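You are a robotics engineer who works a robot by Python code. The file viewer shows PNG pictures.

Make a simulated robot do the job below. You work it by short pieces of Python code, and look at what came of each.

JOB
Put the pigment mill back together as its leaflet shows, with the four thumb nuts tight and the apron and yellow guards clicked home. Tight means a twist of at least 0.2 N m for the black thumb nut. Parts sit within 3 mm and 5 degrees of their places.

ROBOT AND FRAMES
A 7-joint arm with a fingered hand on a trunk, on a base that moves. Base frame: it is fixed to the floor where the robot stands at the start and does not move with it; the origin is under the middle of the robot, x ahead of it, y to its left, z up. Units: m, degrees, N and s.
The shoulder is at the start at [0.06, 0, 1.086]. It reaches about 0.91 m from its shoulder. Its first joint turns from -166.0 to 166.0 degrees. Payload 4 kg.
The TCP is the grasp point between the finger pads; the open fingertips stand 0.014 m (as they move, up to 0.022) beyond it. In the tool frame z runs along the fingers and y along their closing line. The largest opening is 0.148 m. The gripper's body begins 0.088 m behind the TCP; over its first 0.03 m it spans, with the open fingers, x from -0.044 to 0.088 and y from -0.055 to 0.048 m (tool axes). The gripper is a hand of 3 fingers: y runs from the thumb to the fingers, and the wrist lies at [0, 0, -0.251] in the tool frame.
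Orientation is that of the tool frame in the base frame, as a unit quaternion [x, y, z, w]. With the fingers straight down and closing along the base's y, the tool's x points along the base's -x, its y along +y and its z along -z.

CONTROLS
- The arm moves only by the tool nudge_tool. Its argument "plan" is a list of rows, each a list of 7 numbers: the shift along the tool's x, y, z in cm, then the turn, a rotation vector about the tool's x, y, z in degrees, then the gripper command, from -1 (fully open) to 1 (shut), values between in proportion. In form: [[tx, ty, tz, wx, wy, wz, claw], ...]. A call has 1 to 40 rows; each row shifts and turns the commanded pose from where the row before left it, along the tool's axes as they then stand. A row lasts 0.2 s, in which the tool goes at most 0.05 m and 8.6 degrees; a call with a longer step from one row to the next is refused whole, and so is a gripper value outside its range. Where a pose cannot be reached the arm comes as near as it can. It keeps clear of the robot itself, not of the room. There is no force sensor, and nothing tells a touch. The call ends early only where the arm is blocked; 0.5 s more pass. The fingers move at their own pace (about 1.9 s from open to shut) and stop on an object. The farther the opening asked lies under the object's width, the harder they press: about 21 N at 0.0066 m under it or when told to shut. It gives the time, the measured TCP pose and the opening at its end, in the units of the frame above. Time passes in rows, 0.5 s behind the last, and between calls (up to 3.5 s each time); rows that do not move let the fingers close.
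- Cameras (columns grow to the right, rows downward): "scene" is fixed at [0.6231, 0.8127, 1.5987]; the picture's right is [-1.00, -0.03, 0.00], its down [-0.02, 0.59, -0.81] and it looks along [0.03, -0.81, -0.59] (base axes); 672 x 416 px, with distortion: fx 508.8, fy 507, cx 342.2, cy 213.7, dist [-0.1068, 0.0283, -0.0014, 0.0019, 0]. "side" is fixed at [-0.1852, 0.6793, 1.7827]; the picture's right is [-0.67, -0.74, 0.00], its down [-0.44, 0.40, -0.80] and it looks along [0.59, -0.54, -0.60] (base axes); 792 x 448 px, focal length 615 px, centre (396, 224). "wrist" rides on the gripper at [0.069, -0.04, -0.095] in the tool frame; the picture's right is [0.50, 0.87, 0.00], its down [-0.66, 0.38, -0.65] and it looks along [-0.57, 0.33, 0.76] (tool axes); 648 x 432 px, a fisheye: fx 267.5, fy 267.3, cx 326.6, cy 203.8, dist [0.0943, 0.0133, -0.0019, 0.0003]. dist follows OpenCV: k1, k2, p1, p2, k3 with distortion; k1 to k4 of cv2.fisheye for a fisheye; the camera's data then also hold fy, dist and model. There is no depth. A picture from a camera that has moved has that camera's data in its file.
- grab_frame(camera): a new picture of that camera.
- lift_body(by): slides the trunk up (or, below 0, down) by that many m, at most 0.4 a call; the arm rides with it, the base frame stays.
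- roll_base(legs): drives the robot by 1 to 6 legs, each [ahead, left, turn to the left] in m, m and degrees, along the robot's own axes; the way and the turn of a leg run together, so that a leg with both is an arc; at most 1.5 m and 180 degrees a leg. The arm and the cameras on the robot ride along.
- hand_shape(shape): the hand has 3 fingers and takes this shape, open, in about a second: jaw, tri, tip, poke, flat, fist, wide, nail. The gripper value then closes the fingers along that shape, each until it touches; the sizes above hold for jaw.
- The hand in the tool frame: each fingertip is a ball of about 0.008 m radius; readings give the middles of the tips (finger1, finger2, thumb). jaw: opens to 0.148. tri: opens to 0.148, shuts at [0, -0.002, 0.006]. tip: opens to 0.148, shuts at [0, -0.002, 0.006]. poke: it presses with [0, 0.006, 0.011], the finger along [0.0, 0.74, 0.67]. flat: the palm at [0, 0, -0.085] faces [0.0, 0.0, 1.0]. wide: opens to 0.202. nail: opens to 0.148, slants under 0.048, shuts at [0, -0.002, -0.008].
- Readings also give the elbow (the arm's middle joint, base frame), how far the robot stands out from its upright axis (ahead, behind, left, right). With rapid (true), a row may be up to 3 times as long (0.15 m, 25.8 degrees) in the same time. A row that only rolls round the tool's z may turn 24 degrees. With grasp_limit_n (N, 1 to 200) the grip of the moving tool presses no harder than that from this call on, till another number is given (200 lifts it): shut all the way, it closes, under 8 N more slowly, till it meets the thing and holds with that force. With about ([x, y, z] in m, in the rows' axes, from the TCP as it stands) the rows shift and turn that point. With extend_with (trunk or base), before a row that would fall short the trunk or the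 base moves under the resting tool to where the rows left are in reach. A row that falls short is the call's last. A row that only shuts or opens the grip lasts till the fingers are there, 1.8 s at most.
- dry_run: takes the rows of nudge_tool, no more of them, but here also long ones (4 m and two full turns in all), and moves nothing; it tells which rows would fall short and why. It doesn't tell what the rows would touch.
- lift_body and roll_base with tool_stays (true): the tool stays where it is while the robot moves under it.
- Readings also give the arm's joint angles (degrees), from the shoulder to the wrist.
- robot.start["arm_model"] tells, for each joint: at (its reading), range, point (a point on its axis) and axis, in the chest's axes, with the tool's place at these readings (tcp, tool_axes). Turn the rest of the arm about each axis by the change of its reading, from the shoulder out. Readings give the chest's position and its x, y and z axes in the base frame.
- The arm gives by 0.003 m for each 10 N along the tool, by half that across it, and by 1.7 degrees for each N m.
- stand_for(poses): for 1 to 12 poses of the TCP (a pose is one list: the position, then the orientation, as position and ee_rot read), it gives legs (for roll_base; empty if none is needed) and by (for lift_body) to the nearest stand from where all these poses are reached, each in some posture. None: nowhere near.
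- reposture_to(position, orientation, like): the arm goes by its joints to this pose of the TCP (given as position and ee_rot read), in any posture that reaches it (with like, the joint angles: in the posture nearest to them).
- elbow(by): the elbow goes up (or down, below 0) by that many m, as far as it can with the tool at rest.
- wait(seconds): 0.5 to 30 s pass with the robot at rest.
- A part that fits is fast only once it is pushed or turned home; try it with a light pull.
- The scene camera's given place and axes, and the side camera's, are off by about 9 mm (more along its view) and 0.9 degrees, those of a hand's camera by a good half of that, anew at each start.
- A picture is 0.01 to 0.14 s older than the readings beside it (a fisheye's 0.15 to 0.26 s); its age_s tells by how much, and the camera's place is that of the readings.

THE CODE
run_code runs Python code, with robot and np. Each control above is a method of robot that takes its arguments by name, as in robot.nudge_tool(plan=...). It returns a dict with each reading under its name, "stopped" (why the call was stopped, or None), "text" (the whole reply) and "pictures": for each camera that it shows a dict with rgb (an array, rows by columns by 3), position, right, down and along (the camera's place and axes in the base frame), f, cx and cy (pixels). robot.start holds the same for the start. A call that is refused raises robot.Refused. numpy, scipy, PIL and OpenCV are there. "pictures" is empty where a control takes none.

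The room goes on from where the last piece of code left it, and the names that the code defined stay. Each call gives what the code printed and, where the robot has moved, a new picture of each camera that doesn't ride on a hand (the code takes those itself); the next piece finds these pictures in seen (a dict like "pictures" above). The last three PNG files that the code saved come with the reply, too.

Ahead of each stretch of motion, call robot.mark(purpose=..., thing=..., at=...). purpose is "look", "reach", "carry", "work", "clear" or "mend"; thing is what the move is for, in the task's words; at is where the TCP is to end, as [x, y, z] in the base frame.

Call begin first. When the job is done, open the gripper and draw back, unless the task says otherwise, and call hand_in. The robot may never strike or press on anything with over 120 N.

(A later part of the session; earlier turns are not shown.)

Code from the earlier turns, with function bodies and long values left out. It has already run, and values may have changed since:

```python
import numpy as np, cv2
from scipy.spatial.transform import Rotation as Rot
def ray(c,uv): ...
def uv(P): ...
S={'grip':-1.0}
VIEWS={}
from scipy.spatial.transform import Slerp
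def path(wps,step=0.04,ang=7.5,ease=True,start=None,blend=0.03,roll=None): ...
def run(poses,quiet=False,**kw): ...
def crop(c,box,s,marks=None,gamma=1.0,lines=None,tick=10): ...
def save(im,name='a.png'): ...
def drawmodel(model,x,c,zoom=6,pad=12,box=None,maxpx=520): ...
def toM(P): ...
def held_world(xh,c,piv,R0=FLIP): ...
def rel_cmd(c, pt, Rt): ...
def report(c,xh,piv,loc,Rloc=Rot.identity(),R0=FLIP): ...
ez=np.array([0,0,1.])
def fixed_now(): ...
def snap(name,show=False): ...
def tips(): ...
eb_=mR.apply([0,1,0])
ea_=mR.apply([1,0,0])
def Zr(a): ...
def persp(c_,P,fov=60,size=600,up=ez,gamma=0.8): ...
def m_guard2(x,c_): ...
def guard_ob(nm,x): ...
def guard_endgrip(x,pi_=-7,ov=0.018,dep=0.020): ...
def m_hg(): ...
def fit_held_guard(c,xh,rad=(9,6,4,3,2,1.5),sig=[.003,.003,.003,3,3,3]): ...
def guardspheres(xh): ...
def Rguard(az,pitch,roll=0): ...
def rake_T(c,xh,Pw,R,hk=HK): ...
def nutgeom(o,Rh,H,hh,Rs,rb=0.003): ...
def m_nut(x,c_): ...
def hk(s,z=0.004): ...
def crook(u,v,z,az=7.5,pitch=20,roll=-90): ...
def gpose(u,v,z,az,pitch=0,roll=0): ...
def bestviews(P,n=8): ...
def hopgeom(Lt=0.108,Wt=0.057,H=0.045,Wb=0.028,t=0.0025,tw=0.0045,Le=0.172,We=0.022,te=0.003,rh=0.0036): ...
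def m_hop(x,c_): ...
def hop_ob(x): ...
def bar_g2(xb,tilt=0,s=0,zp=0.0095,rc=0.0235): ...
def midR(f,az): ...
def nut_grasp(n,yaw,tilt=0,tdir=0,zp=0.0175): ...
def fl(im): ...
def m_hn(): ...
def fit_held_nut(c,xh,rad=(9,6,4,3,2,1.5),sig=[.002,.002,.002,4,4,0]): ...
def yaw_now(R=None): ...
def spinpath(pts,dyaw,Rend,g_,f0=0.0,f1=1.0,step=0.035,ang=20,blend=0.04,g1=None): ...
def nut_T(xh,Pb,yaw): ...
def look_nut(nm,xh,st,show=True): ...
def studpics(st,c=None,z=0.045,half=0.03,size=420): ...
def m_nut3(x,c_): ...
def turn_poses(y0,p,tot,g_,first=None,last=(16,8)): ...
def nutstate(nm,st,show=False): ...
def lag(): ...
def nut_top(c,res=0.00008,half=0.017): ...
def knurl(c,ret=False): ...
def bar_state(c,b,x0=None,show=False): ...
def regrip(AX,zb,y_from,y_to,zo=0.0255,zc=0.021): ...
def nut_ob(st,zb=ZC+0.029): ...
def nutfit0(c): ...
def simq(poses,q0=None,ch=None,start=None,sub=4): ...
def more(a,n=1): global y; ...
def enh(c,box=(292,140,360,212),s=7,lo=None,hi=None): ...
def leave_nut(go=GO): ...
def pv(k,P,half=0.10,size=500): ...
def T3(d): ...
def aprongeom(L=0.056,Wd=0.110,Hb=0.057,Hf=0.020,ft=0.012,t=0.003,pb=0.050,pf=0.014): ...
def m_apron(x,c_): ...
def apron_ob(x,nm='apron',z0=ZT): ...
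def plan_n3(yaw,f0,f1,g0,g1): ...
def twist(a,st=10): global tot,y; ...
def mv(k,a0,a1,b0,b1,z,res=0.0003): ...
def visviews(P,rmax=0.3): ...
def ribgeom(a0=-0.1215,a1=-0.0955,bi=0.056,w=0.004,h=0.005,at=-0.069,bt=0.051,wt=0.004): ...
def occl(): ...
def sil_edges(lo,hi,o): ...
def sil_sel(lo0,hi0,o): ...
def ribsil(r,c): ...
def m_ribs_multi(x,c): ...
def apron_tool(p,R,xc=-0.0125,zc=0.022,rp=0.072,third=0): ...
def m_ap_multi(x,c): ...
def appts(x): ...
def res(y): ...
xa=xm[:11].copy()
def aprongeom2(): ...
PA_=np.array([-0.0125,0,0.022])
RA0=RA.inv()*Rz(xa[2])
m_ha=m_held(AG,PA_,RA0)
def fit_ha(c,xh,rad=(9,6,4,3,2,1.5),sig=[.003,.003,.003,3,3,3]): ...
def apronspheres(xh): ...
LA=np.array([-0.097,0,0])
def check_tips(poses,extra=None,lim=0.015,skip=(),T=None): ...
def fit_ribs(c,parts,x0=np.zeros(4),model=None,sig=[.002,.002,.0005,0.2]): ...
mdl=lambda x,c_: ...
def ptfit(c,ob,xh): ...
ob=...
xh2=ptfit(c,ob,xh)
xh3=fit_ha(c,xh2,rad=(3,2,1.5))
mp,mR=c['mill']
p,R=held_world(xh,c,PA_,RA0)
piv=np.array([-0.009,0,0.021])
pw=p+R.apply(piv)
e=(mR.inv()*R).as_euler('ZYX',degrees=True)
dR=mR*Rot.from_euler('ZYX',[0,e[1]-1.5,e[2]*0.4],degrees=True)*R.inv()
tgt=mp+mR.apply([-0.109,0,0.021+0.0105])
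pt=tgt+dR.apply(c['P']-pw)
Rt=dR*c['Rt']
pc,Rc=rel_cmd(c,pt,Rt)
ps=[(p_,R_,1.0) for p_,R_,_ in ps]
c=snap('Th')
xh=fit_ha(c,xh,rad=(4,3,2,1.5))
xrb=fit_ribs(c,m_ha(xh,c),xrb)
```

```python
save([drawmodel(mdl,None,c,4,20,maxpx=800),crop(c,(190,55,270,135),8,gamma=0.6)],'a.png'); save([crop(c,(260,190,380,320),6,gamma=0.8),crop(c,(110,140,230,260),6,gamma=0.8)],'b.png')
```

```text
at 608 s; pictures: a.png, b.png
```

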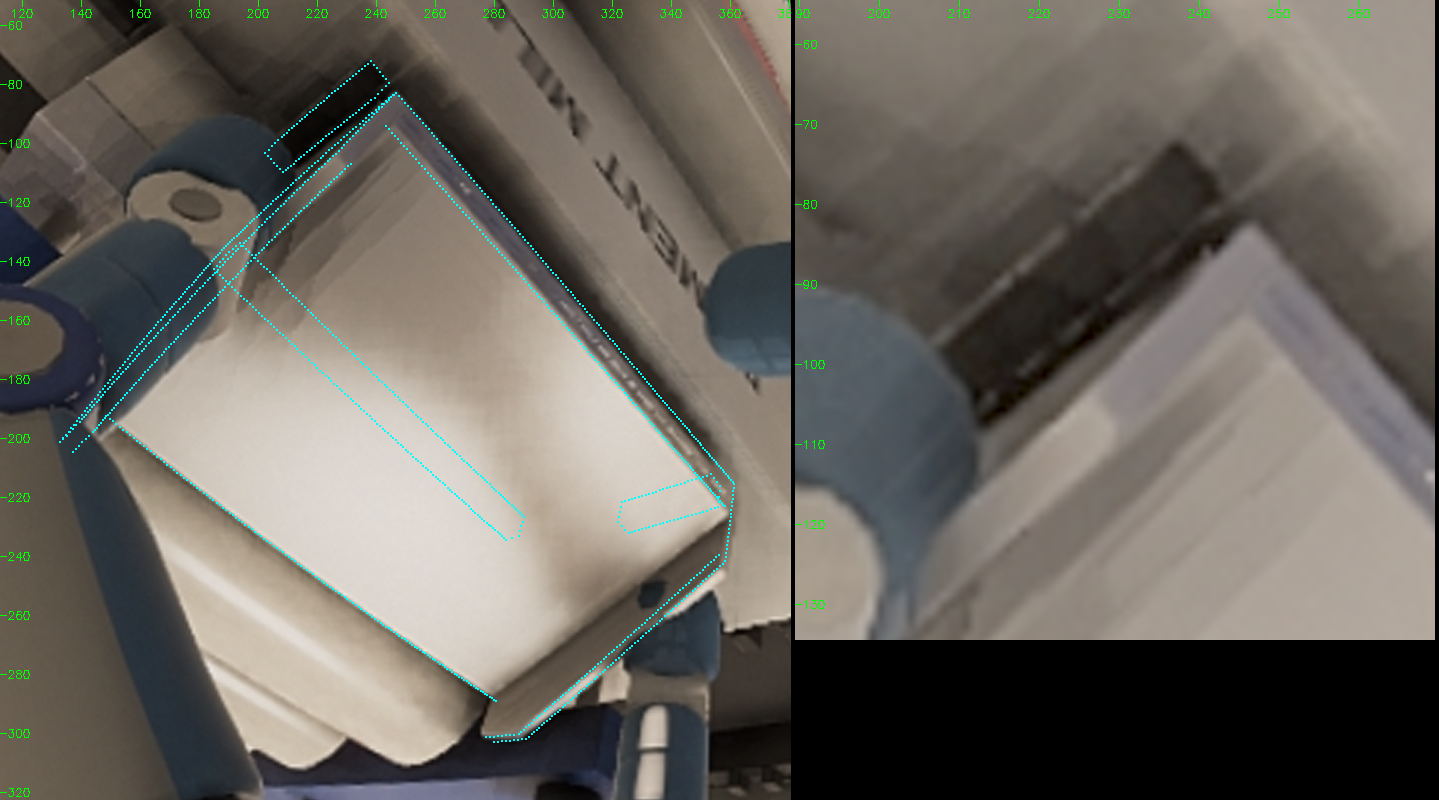

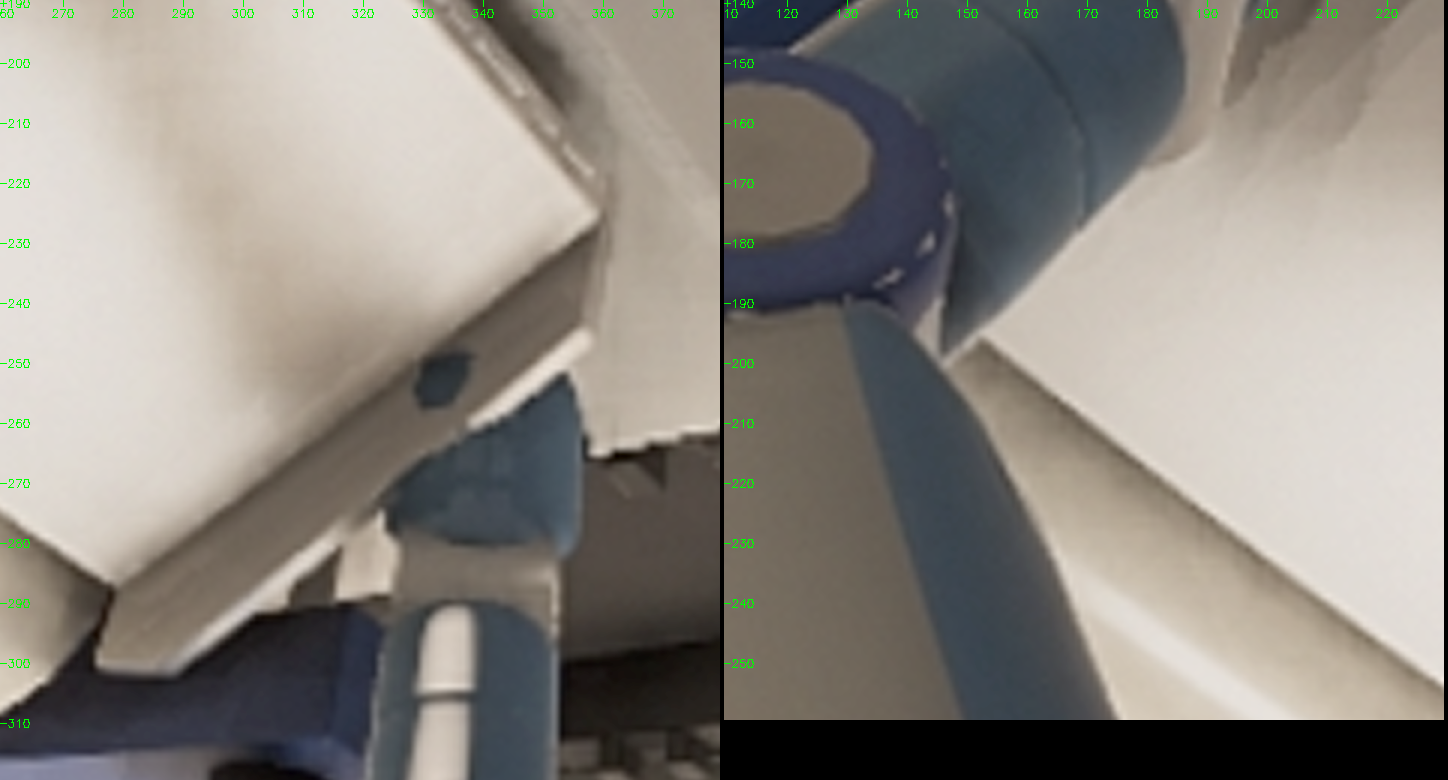

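```python
ob={'nbf':(246.5,82.5),'ntf_o':(227,103.5),'ntf_i':(230,107.5),'npf':(245.8,93.8),'fpf':(359.3,225.3),'ftf_o':(358,247.3),'fk_o':(289,302),'ftb_o':(275.5,301),'fpb':(278.5,287),'npb':(152,196)}
xh2=ptfit(c,ob,xh); print(np.round(xh2[:3]*1000,1),xh2[3:]); report(c,xh2,PA_,LA,R0=RA0)
xh3=fit_ha(c,xh2,rad=(2,1.5)); report(c,xh3,PA_,LA,R0=RA0)
for x_ in (xh2,xh3):
    p,R=held_world(x_,c,PA_,RA0); mp,mR=c['mill']; d=appts(xa); print({k:np.round(mR.inv().apply(p+R.apply(d[k])-mp)*1000,1).tolist() for k in('nbf','nbb','fbf','fbb','npb','fpb')})
```

```text
[ 1.7  0.5 -0.2  1.4  0.9  1.9 -1.7  1.4 -0.1  0.6  0.3 -2.3 -0.  -0.5  2.7  0.7  1.1  0.9 -4.3 -5.2]
[-25.  -12.9   5.7] [-6.7703 13.2327 -4.5847]
part vs seat mm [-4.59  1.47  6.29] deg [0.44 4.86 1.77]
held [-24.7 -13.3   4.9] [-7.16 13.82 -5.15] (278, 0.23507164047496937) sd [0.12 0.06 0.24] [0.19 0.29 0.12] world [ 0.4579 -0.2356  0.9282] rot [2.46 5.54 0.57]
tips on part [[-61.6, 3.6, 12.0], [-9.7, 58.9, 23.0], [-13.1, -58.8, 21.2]]
part vs seat mm [-5.1   1.05  6.97] deg [0.45 5.56 2.35]
{'nbf': [-127.8, -53.3, 8.2], 'nbb': [-72.1, -51.6, 3.4], 'fbf': [-131.1, 54.5, 9.1], 'fbb': [-75.4, 56.3, 4.4], 'npb': [-68.1, -49.3, 51.2], 'fpb': [-71.3, 53.4, 52.1]}
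{'nbf': [-127.7, -54.0, 9.1], 'nbb': [-72.1, -51.7, 3.7], 'fbf': [-132.1, 53.8, 10.2], 'fbb': [-76.5, 56.1, 4.8], 'npb': [-67.6, -49.4, 51.4], 'fpb': [-71.7, 53.3, 52.5]}
at 608 s; pictures: none, as the robot has not moved
```

```python
xh=(xh2+xh3)/2; p,R=held_world(xh,c,PA_,RA0); pw=p+R.apply([-0.011,0,0.022]); print(mR.inv().apply(pw-mp))
dR=Zr(-2.0); pt=pw-0.001*eb_+dR.apply(c['P']-pw); Rt=dR*c['Rt']; pc,Rc=rel_cmd(c,pt,Rt)
run([(pc+h*ez,Rc,1.0) for h in(0,-0.001,-0.004,-0.007,-0.009,-0.009)]); c=snap('Ti'); print(tips(),'defl',np.round(uv(c['P']-c['cp'])*1000,1))
xh=fit_ha(c,xh,rad=(6,4,3,2,1.5)); xrb=fit_ribs(c,m_ha(xh,c),xrb); report(c,xh,PA_,LA,R0=RA0)
save([drawmodel(mdl,None,c,4,20,maxpx=800),crop(c,(190,55,270,135),8,gamma=0.6)],'a.png'); save([crop(c,(260,190,380,320),6,gamma=0.8),crop(c,(110,140,230,260),6,gamma=0.8)],'b.png')
```

```text
[-0.1108  0.0007  0.0295]
t 610.1 stop None p [ 0.4664 -0.1141  0.9431] err mm [-1.3 -0.3  0.3] deg [-0.08 -0.22  0.09] w 0.0896 q [-21.7, -23.2, -10.7, 143.8, -7.7, 49.3, -98.1] trunk [-0.434, 0.156]
[[19.2, 10.7, 1.4], [-54.5, 39.8, 5.6], [0.4, -66.5, 5.6]] defl [-2.  -0.   0.6]
held [-23.  -13.3   1.7] [-3.85 14.31 -2.48] (283, 0.25106499929582377) sd [0.13 0.05 0.27] [0.2  0.28 0.13] world [ 0.4549 -0.2396  0.9235] rot [-2.48  4.32 -2.51]
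tips on part [[-59.5, 2.4, 10.3], [-8.3, 61.7, 22.8], [-7.7, -57.7, 15.6]]
ribs [-0.13  0.32  0.71] 0.11 [0.42 0.4  0.49] (25, 0.09411906623746547)
part vs seat mm [-7.86 -2.34  2.24] deg [-2.41  4.38 -2.49]
at 610 s; pictures: scene, side, a.png, b.png
```

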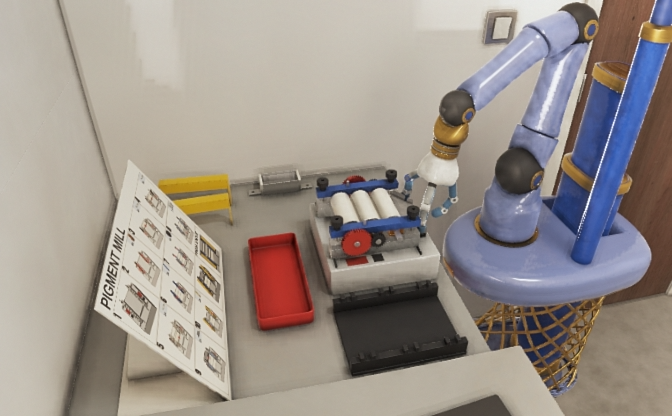

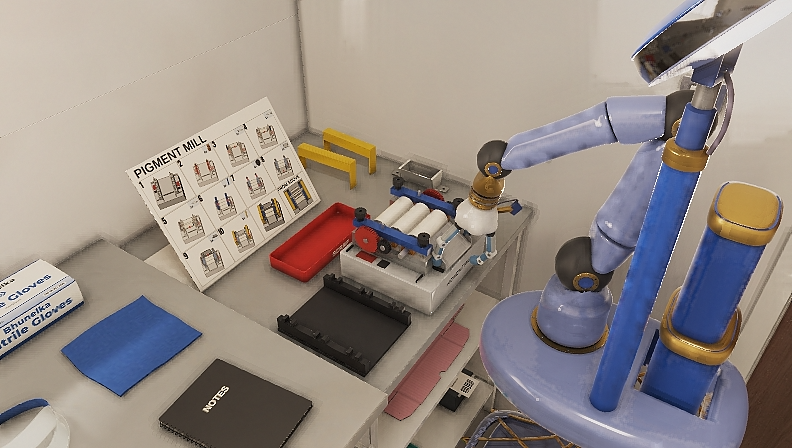

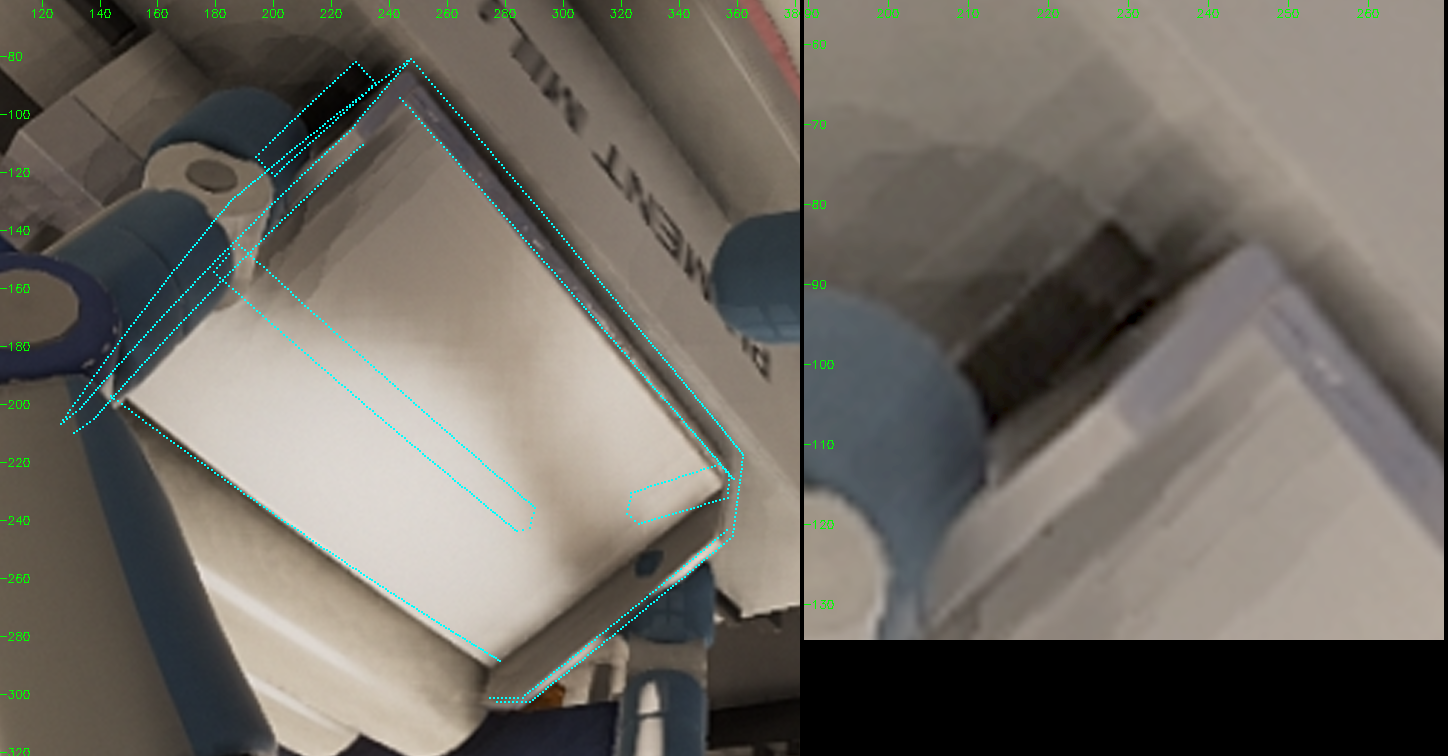

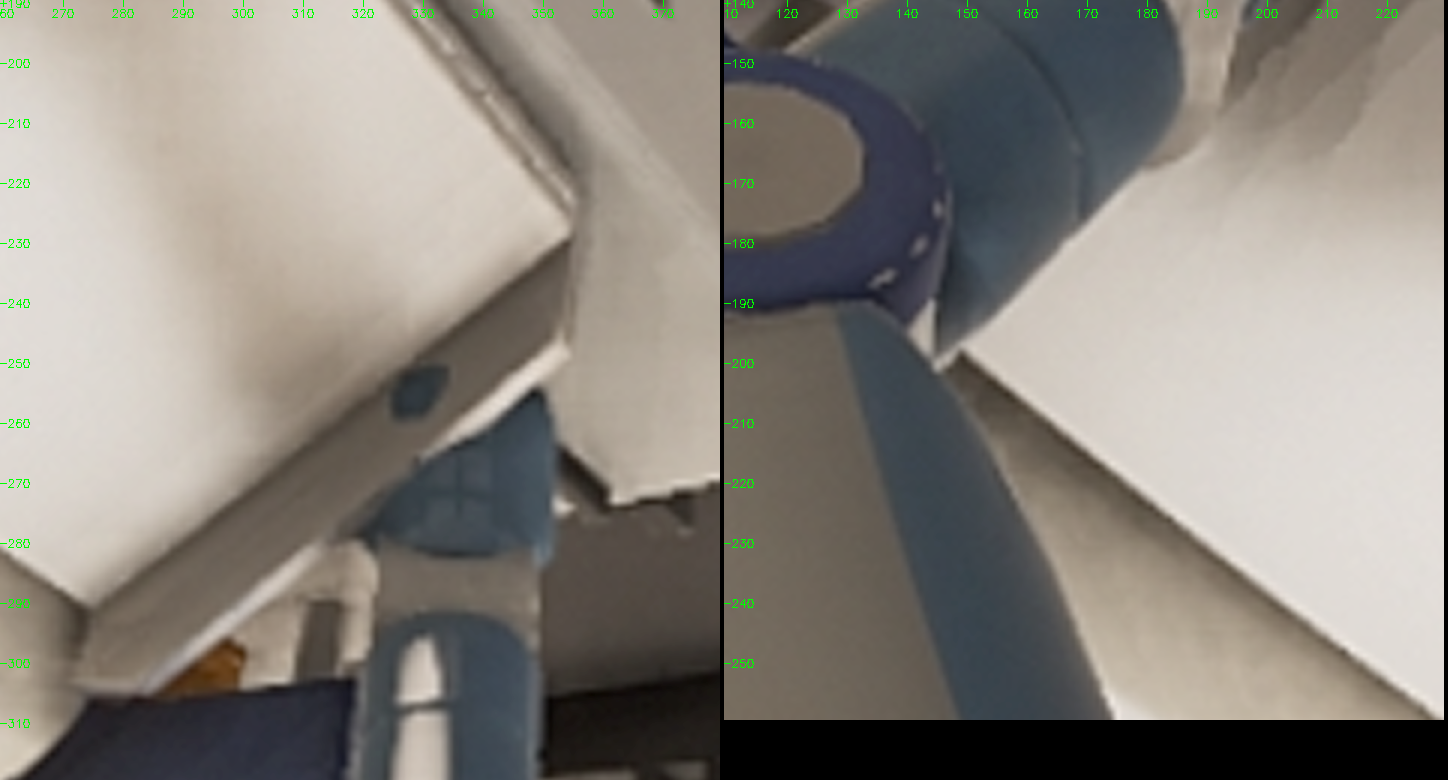

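```python
ob={'nbf':(246.5,84.5),'ntf_o':(227.7,104.7),'ntf_i':(231,109),'npf':(246,95.8),'fpf':(354.7,228),'ftf_o':(354.3,248.8),'fk_o':(285.5,305.3),'ftb_o':(272,304),'fpb':(274.3,290.3),'npb':(149,198.3)}
xh2=ptfit(c,ob,xh); print(np.round(xh2[:3]*1000,1),xh2[3:]); report(c,xh2,PA_,LA,R0=RA0)
def corners(c,x_):
    p,R=held_world(x_,c,PA_,RA0); mp,mR=c['mill']; d=appts(xa); print({k:np.round(mR.inv().apply(p+R.apply(d[k])-mp)*1000,1).tolist() for k in('nbf','nbb','fbf','fbb','npb','fpb')})
corners(c,xh2); print('tips in mill',np.round(toM(c['P']+c['Rt'].apply(np.array(S['r']['fingertips'])))*1000,1))
sc,sd_=fixed_now(); save([crop(sd_,(400,210,500,290),8),crop(sc,(380,170,470,270),6.4)],'a.png')
```

```text
[ 1.4  0.8  0.2  1.7  0.9  2.  -1.8  1.4  0.3  0.1  0.3 -1.8  0.2 -0.9  2.5  1.   1.4  0.8 -4.9 -5.6]
[-26.7 -13.3   5.2] [-5.4732 11.0924 -2.9149]
part vs seat mm [-3.03  0.43 -0.25] deg [ 0.45  2.25 -1.82]
{'nbf': [-129.7, -52.6, 0.5], 'nbb': [-73.8, -54.4, -1.7], 'fbf': [-126.2, 55.2, 1.2], 'fbb': [-70.4, 53.5, -1.0], 'npb': [-71.9, -52.2, 46.1], 'fpb': [-68.6, 50.5, 46.9]}
tips in mill [[-163.4    3.2  938.1]
 [-109.    60.7  944.1]
 [-113.7  -58.9  942.2]]
at 610 s; pictures: a.png
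```

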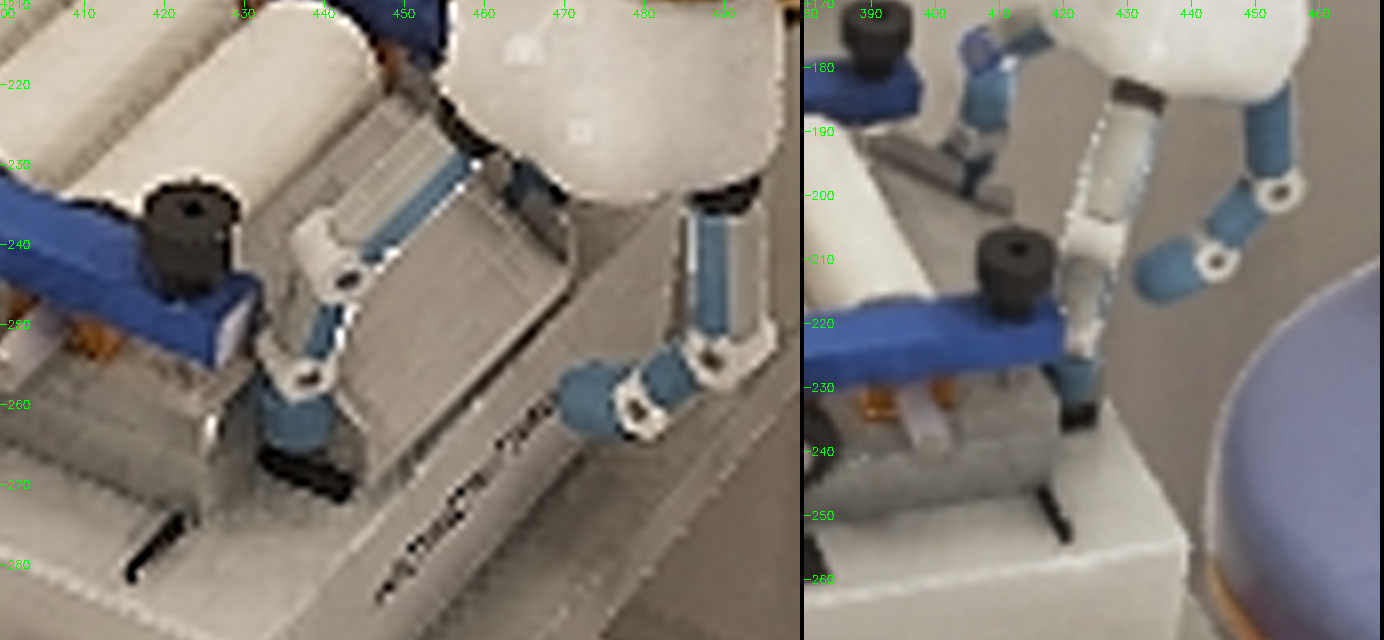

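```python
ob.pop('npb'); xh=ptfit(c,ob,xh2); report(c,xh,PA_,LA,R0=RA0); corners(c,xh)
robot.mark(purpose='work',thing='apron',at=[float(x) for x in S['cp']+0.005*ea_-0.006*ez])
p,R=held_world(xh,c,PA_,RA0); pw=p+R.apply([-0.011,0,0.022]); dR=Zr(1.2); p0=pw+dR.apply(c['cp']-pw); R0_=dR*S['cR']
run([(p0+0.002*ea_,R0_,1.0),(p0+0.0045*ea_-0.0005*ez,R0_,1.0),(p0+0.005*ea_-0.002*ez,R0_,1.0),(p0+0.005*ea_-0.005*ez,R0_,1.0),(p0+0.005*ea_-0.005*ez,R0_,1.0)])
c=snap('Tj'); print(tips(),'defl',np.round(uv(c['P']-c['cp'])*1000,1)); print('tips in mill',np.round(toM(c['P']+c['Rt'].apply(np.array(S['r']['fingertips'])))*1000,1))
xrb=fit_ribs(c,m_ha(xh,c),xrb)
save([drawmodel(mdl,None,c,4,20,maxpx=800),crop(c,(190,55,270,135),8,gamma=0.6)],'a.png'); save([crop(c,(260,190,380,320),6,gamma=0.8),crop(c,(110,140,230,260),6,gamma=0.8)],'b.png')
```

```text
[ 1.7 -0.6 -0.2  0.1  0.5  0.4 -1.8  0.   0.1  0.7 -0.2 -1.1 -1.3 -0.9  1.   0.8  0.2  0.6]
part vs seat mm [-3.6  -0.08 -0.03] deg [ 0.95  2.9  -1.97]
{'nbf': [-130.4, -53.0, 0.5], 'nbb': [-74.6, -54.9, -2.3], 'fbf': [-126.6, 54.8, 2.2], 'fbb': [-70.8, 52.9, -0.6], 'npb': [-72.1, -53.2, 45.6], 'fpb': [-68.5, 49.5, 47.2]}
t 611.6 stop None p [ 0.4696 -0.1143  0.9409] err mm [-3.1 -1.2  3.1] deg [ 0.05 -0.9   0.23] w 0.0895 q [-22.0, -22.8, -11.3, 144.0, -8.0, 48.0, -99.6] trunk [-0.434, 0.156]
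[[19.2, 10.7, 1.4], [-54.5, 39.8, 5.6], [0.4, -66.5, 5.6]] defl [-3.  -0.2  3. ]
tips in mill [[-159.5    1.8  935.3]
 [-106.5   60.6  941.8]
 [-108.4  -59.   940.1]]
ribs [0.61 0.85 0.91] 0.21 [0.2  0.27 0.38] (41, 0.07177718264203223)
at 612 s; pictures: scene, side, a.png, b.png
```

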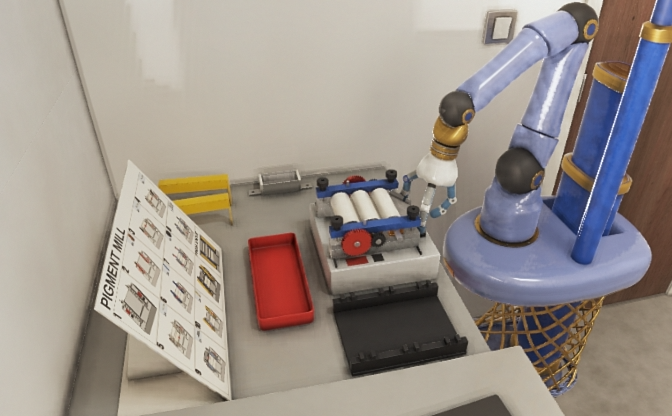

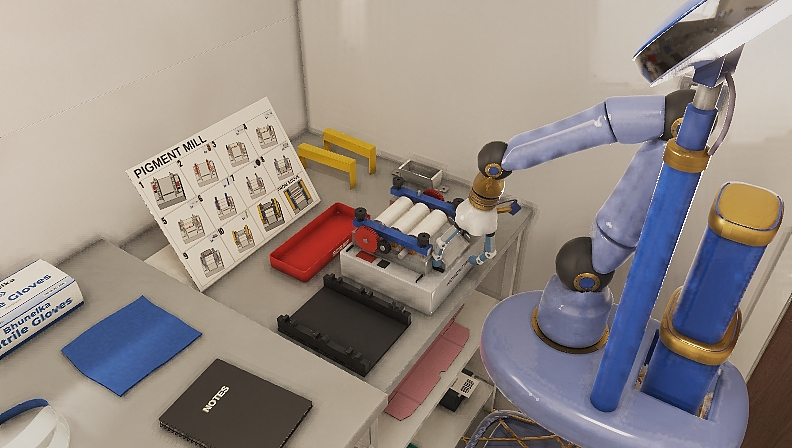

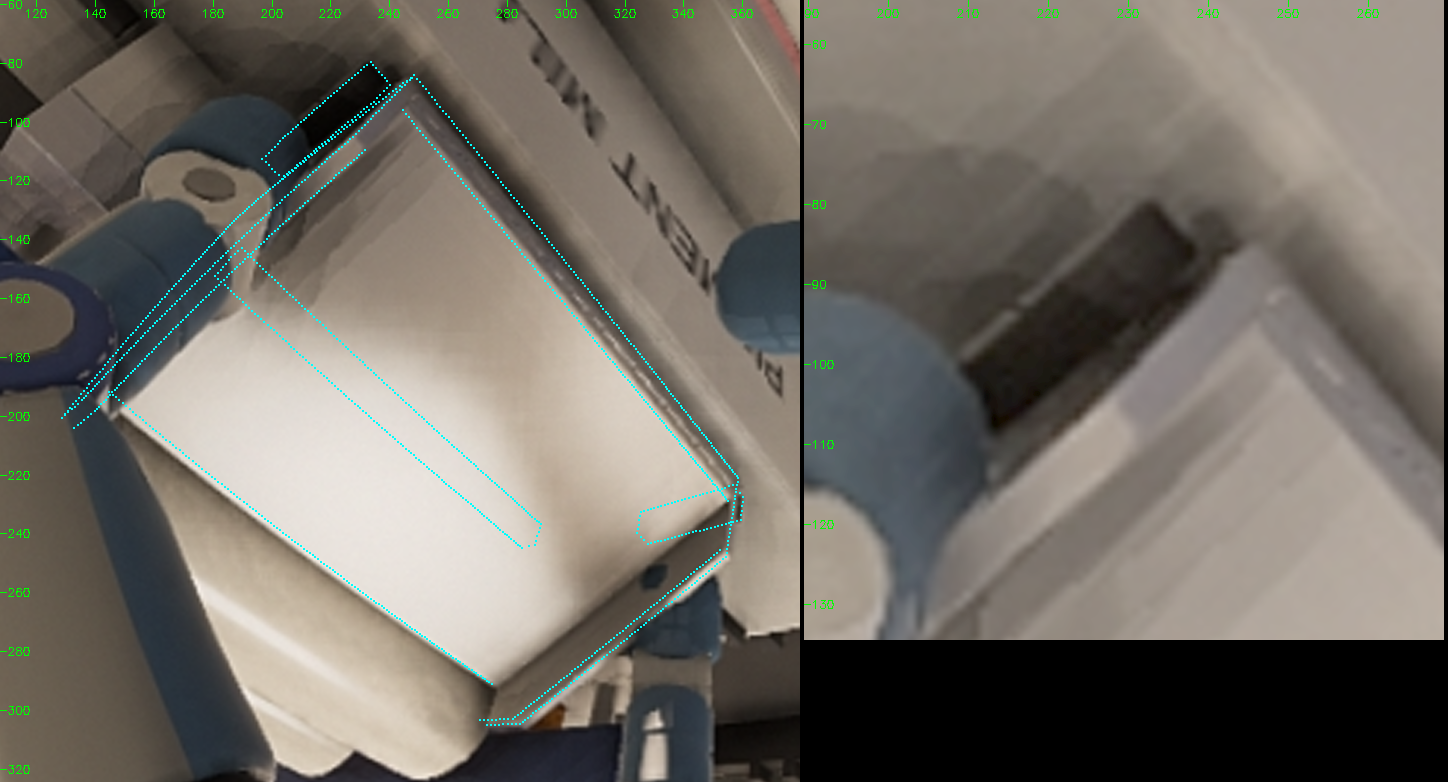

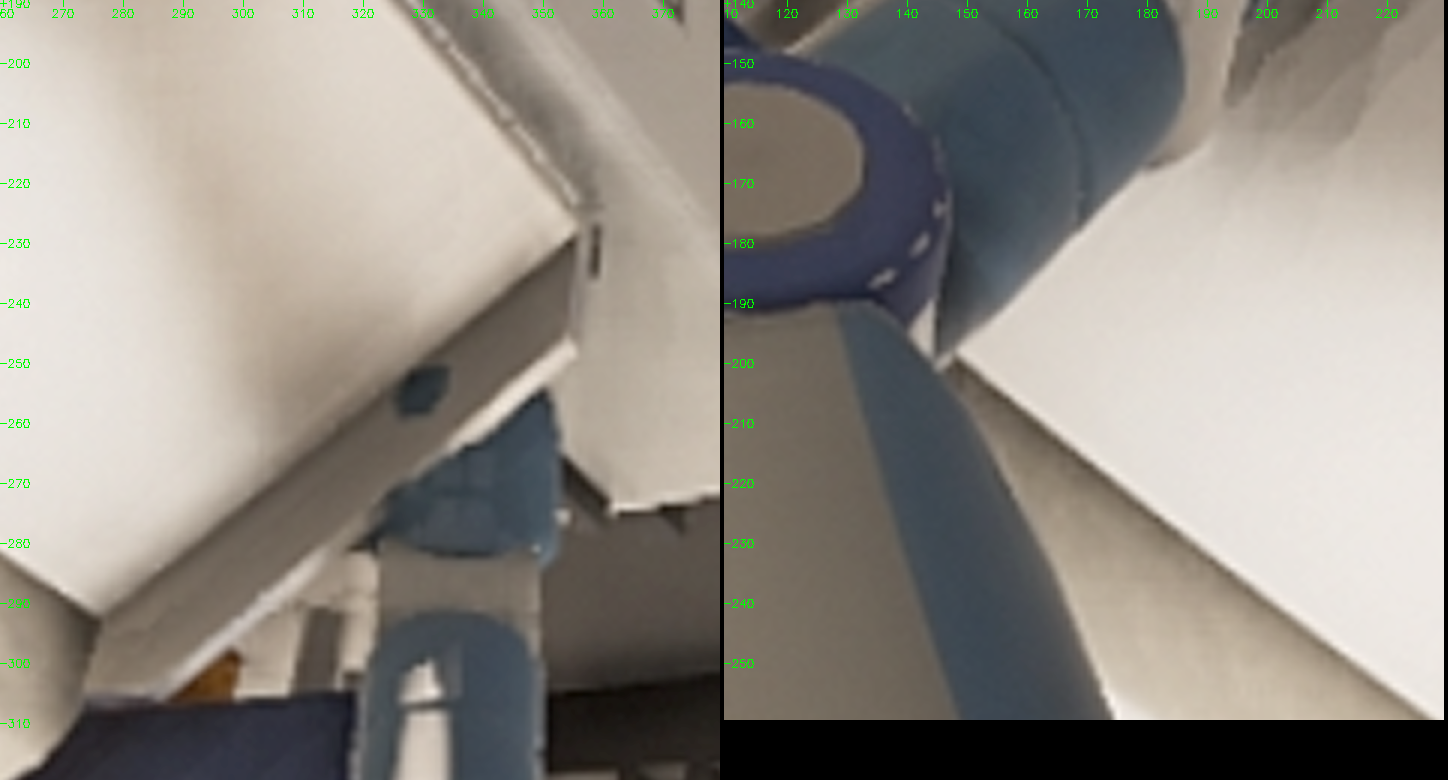

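```python
ob={'nbf':(245.5,85),'ntf_o':(227.5,104.5),'ntf_i':(231,108.7),'npf':(246,95),'fpf':(355.5,228),'ftf_o':(355.5,248.5),'fk_o':(287,306),'ftb_o':(273.5,306),'fpb':(276.3,293)}
xh=ptfit(c,ob,xh); print(xh); report(c,xh,PA_,LA,R0=RA0); corners(c,xh)
```

```text
[ 2.1 -0.8 -0.1 -0.1  0.4  0.2 -2.2  0.8  0.2  0.5 -0.1 -1.1 -1.   0.1  1.2  0.7 -0.4 -0.3]
[-0.0259 -0.0137  0.0045 -5.8983 10.1814 -3.3274]
part vs seat mm [-0.07 -0.07 -1.81] deg [ 1.07  0.93 -0.09]
{'nbf': [-125.1, -54.0, -2.4], 'nbb': [-69.2, -54.0, -3.3], 'fbf': [-124.9, 53.9, -0.3], 'fbb': [-69.0, 53.8, -1.2], 'npb': [-68.4, -52.4, 44.7], 'fpb': [-68.2, 50.4, 46.6]}
at 612 s; pictures: none, as the robot has not moved
```

```python
p0=S['cp'].copy(); R0_=S['cR']
run([(p0+h*ez,R0_,1.0) for h in(-0.002,-0.004,-0.004)]); print('press defl',np.round(uv(S['p']-S['cp'])*1000,1),S['p'],tips())
run([(p0+h*ez-d*ea_,R0_,1.0) for h,d in((0,0.0005),(0.003,0.0015),(0.005,0.002),(0.0065,0.002),(0.0065,0.002))]); c=snap('Tk'); print('pull defl',np.round(uv(c['P']-c['cp'])*1000,1),c['P'],tips())
xrb=fit_ribs(c,m_ha(xh,c),xrb)
save([crop(c,(190,55,270,135),8,gamma=0.6),crop(c,(260,190,380,320),5,gamma=0.8)],'a.png')
```

```text
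t 612.5 stop None p [ 0.4714 -0.1145  0.9404] err mm [-1.3 -1.4  6.6] deg [ 0.35 -1.4  -0.96] w 0.0881 q [-21.6, -22.8, -11.0, 144.3, -8.3, 47.1, -98.3] trunk [-0.434, 0.156]
press defl [-1.6 -1.   6.6] [ 0.4714 -0.1145  0.9404] [[19.2, 10.7, 1.4], [-51.3, 43.4, 4.3], [-0.1, -65.1, 3.9]]
t 613.8 stop None p [ 0.4706 -0.1129  0.9437] err mm [-0.1  0.7 -0.6] deg [ 0.1  -0.26 -0.26] w 0.0881 q [-22.0, -22.6, -11.4, 143.2, -7.8, 49.1, -99.3] trunk [-0.434, 0.156]
pull defl [-0.  -0.1 -0.4] [ 0.4707 -0.1138  0.9439] [[19.2, 10.7, 1.4], [-46.7, 43.8, 5.4], [0.4, -66.1, 5.0]]
ribs [-0.26  1.67  0.94] 0.33 [0.37 0.36 0.49] (50, 0.08061261381734258)
at 614 s; pictures: scene, side, a.png
```

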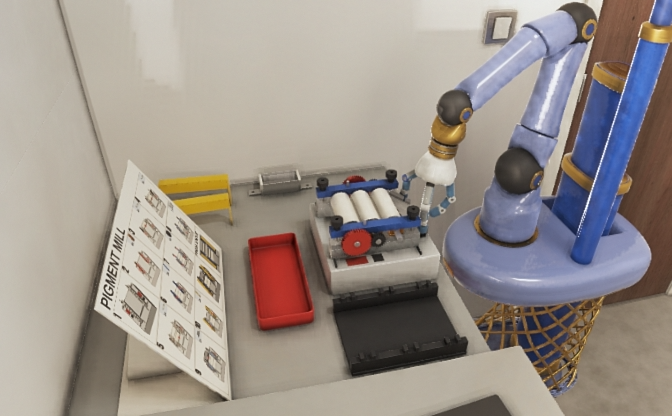

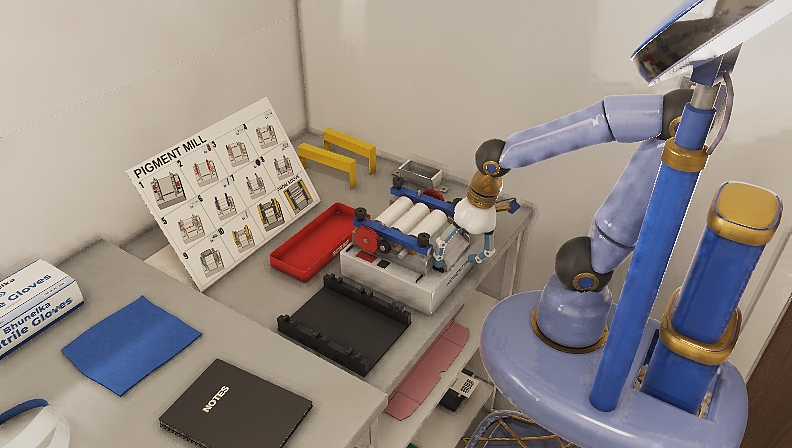

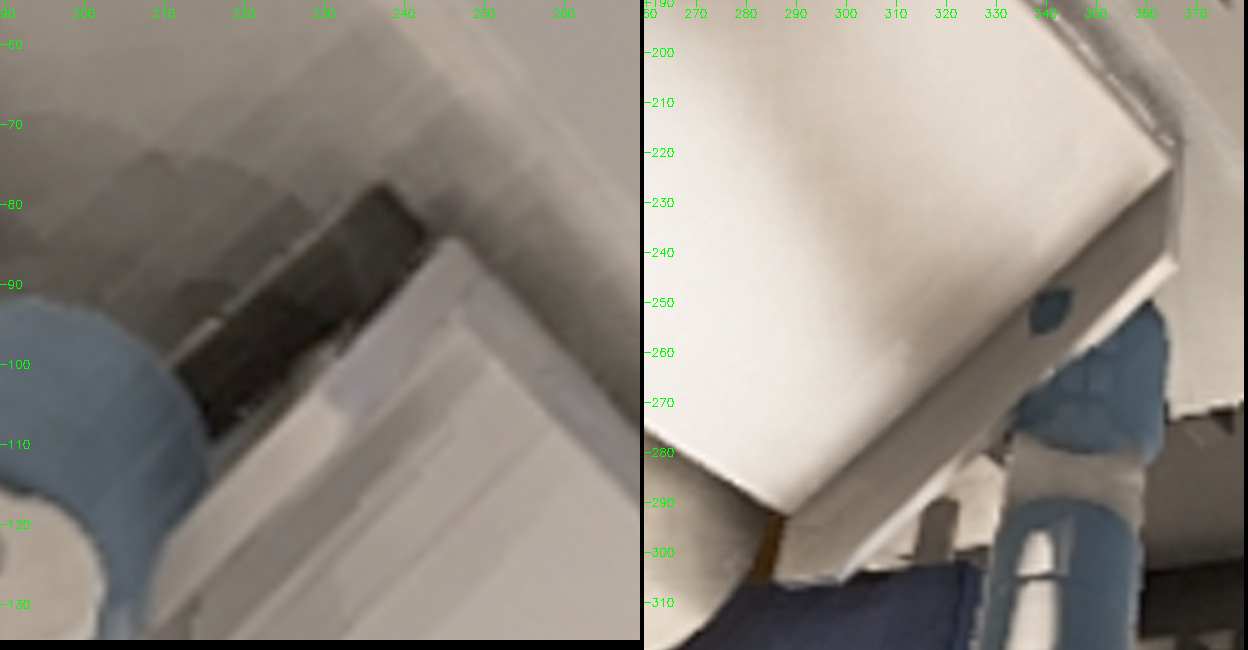

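```python
ob={'nbf':(246,83.8),'ntf_o':(229.5,104),'ntf_i':(233,108.3),'npf':(246.7,93.8),'fpf':(365.3,222),'ftf_o':(366,243.3),'fk_o':(299,305.5),'ftb_o':(286,305.5),'fpb':(287.7,292.5)}
xh=ptfit(c,ob,xh); print(xh); report(c,xh,PA_,LA,R0=RA0); corners(c,xh)
p,R=held_world(xh,c,PA_,RA0); print('tips on part',np.round(R.inv().apply(c['P']+c['Rt'].apply(np.array(S['r']['fingertips']))-p)*1000,1).tolist())
sc,sd_=fixed_now(); save([crop(sd_,(400,210,500,290),8),drawmodel(mdl,None,c,4,20,maxpx=640)],'a.png')
save([persp(VIEWS['Pi'],VIEWS['Pi']['position']+np.ravel(ray(VIEWS['Pi'],(225,195)))*0.15,fov=28,size=700),VIEWS['w4']['rgb']],'b.png')
```

```text
[ 2.  -1.1 -0.5 -0.   0.4  0.1 -1.7  0.7 -0.4  1.2 -0.3 -1.  -0.4 -0.4  1.2  0.9 -0.1 -0.3]
[-0.0223 -0.011   0.0038 -4.2057 10.3743 -6.1883]
part vs seat mm [-2.63 -0.18  0.91] deg [-0.6   0.86  1.94]
{'nbf': [-125.7, -55.0, 1.9], 'nbb': [-69.9, -53.1, 1.0], 'fbf': [-129.4, 52.8, 0.8], 'fbb': [-73.5, 54.7, -0.1], 'npb': [-69.2, -50.1, 48.9], 'fpb': [-72.7, 52.6, 47.9]}
tips on part [[-58.8, 3.4, 15.4], [-11.7, 60.0, 21.5], [-11.0, -59.6, 20.2]]
at 614 s; pictures: a.png, b.png
```

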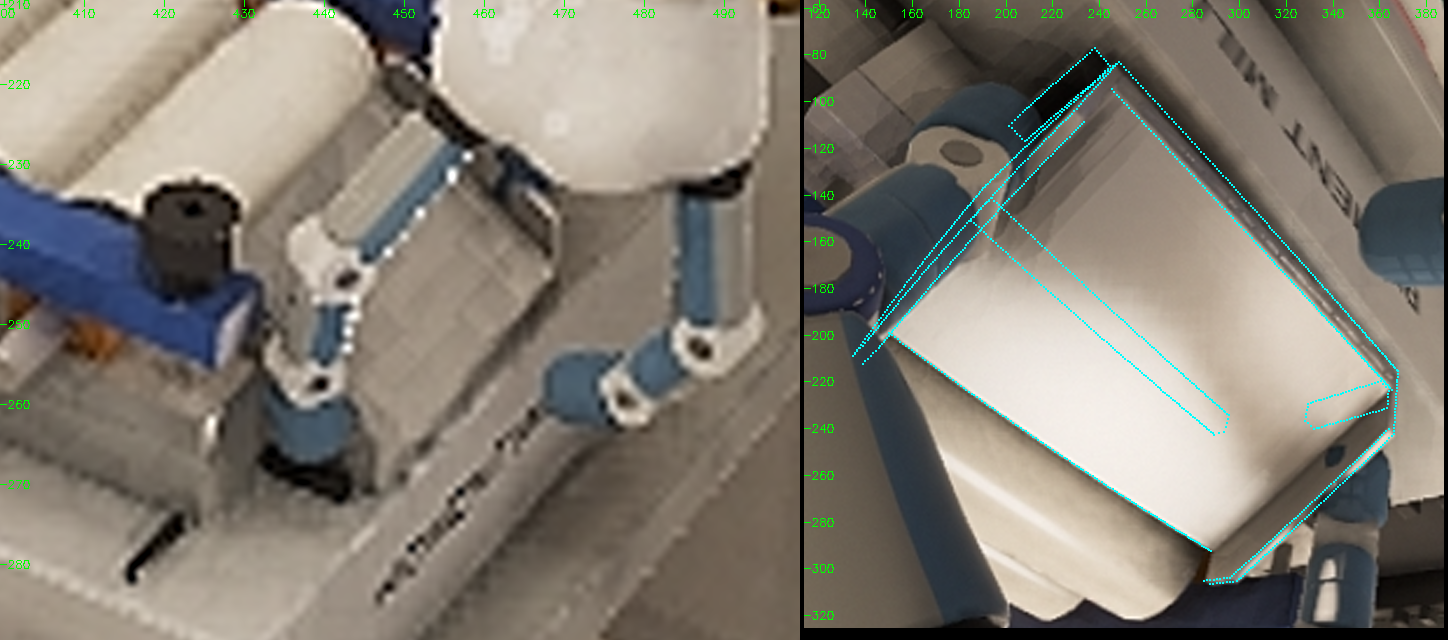

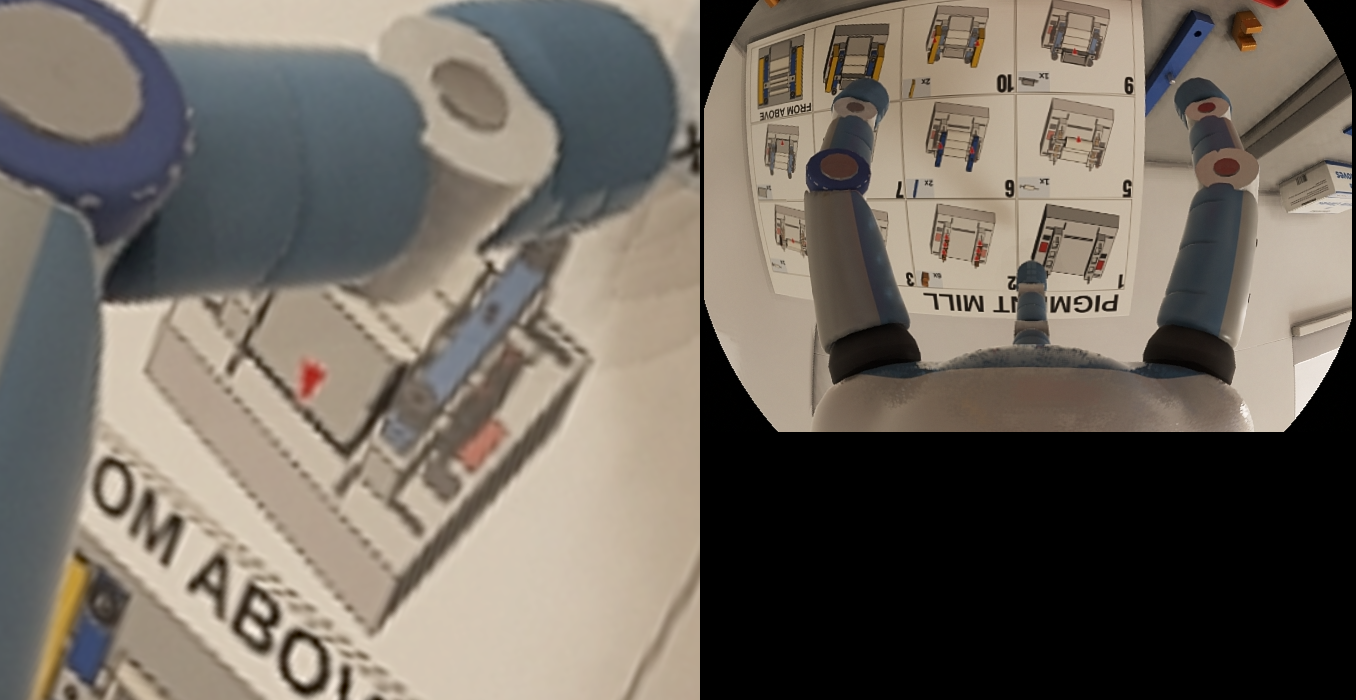

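```python
def ap_goal(c,xh,da,h,pitch=-1.0,db=0.0,roll_f=0.5):
    mp,mR=c['mill']; p,R=held_world(xh,c,PA_,RA0); piv=np.array([-0.011,0,0.021]); pw=p+R.apply(piv); e=(mR.inv()*R).as_euler('ZYX',degrees=True)
    dR=mR*Rot.from_euler('ZYX',[0,pitch,e[2]*roll_f],degrees=True)*R.inv(); tgt=mp+mR.apply(LA+piv+[da,db,h])
    return rel_cmd(c,tgt+dR.apply(c['P']-pw),dR*c['Rt'])
robot.mark(purpose='mend',thing='apron',at=[float(x) for x in S['cp']+0.016*ez])
pc,Rc=ap_goal(c,xh,-0.0015,0.018,db=-0.0003)
p0=S['cp'].copy(); Rm=Slerp([0,1],Rot.concatenate([S['cR'],Rc]))
run([(p0+0.004*ez,Rm(0.4),1.0),(p0+(pc-p0)*0.65,Rm(0.8),1.0),(pc,Rc,1.0),(pc,Rc,1.0)]); c=snap('Tl'); print(tips(),'defl',np.round(uv(c['P']-c['cp'])*1000,1))
xrb=fit_ribs(c,m_ha(xh,c),xrb)
save([drawmodel(mdl,None,c,4,20,maxpx=800),crop(c,(190,55,270,135),8,gamma=0.6)],'a.png'); save([crop(c,(260,190,380,320),6,gamma=0.8),crop(c,(110,140,230,260),6,gamma=0.8)],'b.png')
```

```text
t 614.6 stop None p [ 0.471  -0.1125  0.9614] err mm [-0.3  0.   1.1] deg [0.14 0.28 0.04] w 0.0881 q [-21.5, -25.1, -10.2, 142.1, -7.7, 51.2, -97.3] trunk [-0.434, 0.156]
[[19.2, 10.7, 1.4], [-46.7, 43.8, 5.4], [0.4, -66.1, 5.0]] defl [-0.7  0.4 -0.5]
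ribs [2.03 0.81 1.15] 0.28 [0.36 0.32 0.49] (58, 0.23306805145825538)
at 615 s; pictures: scene, side, a.png, b.png
```

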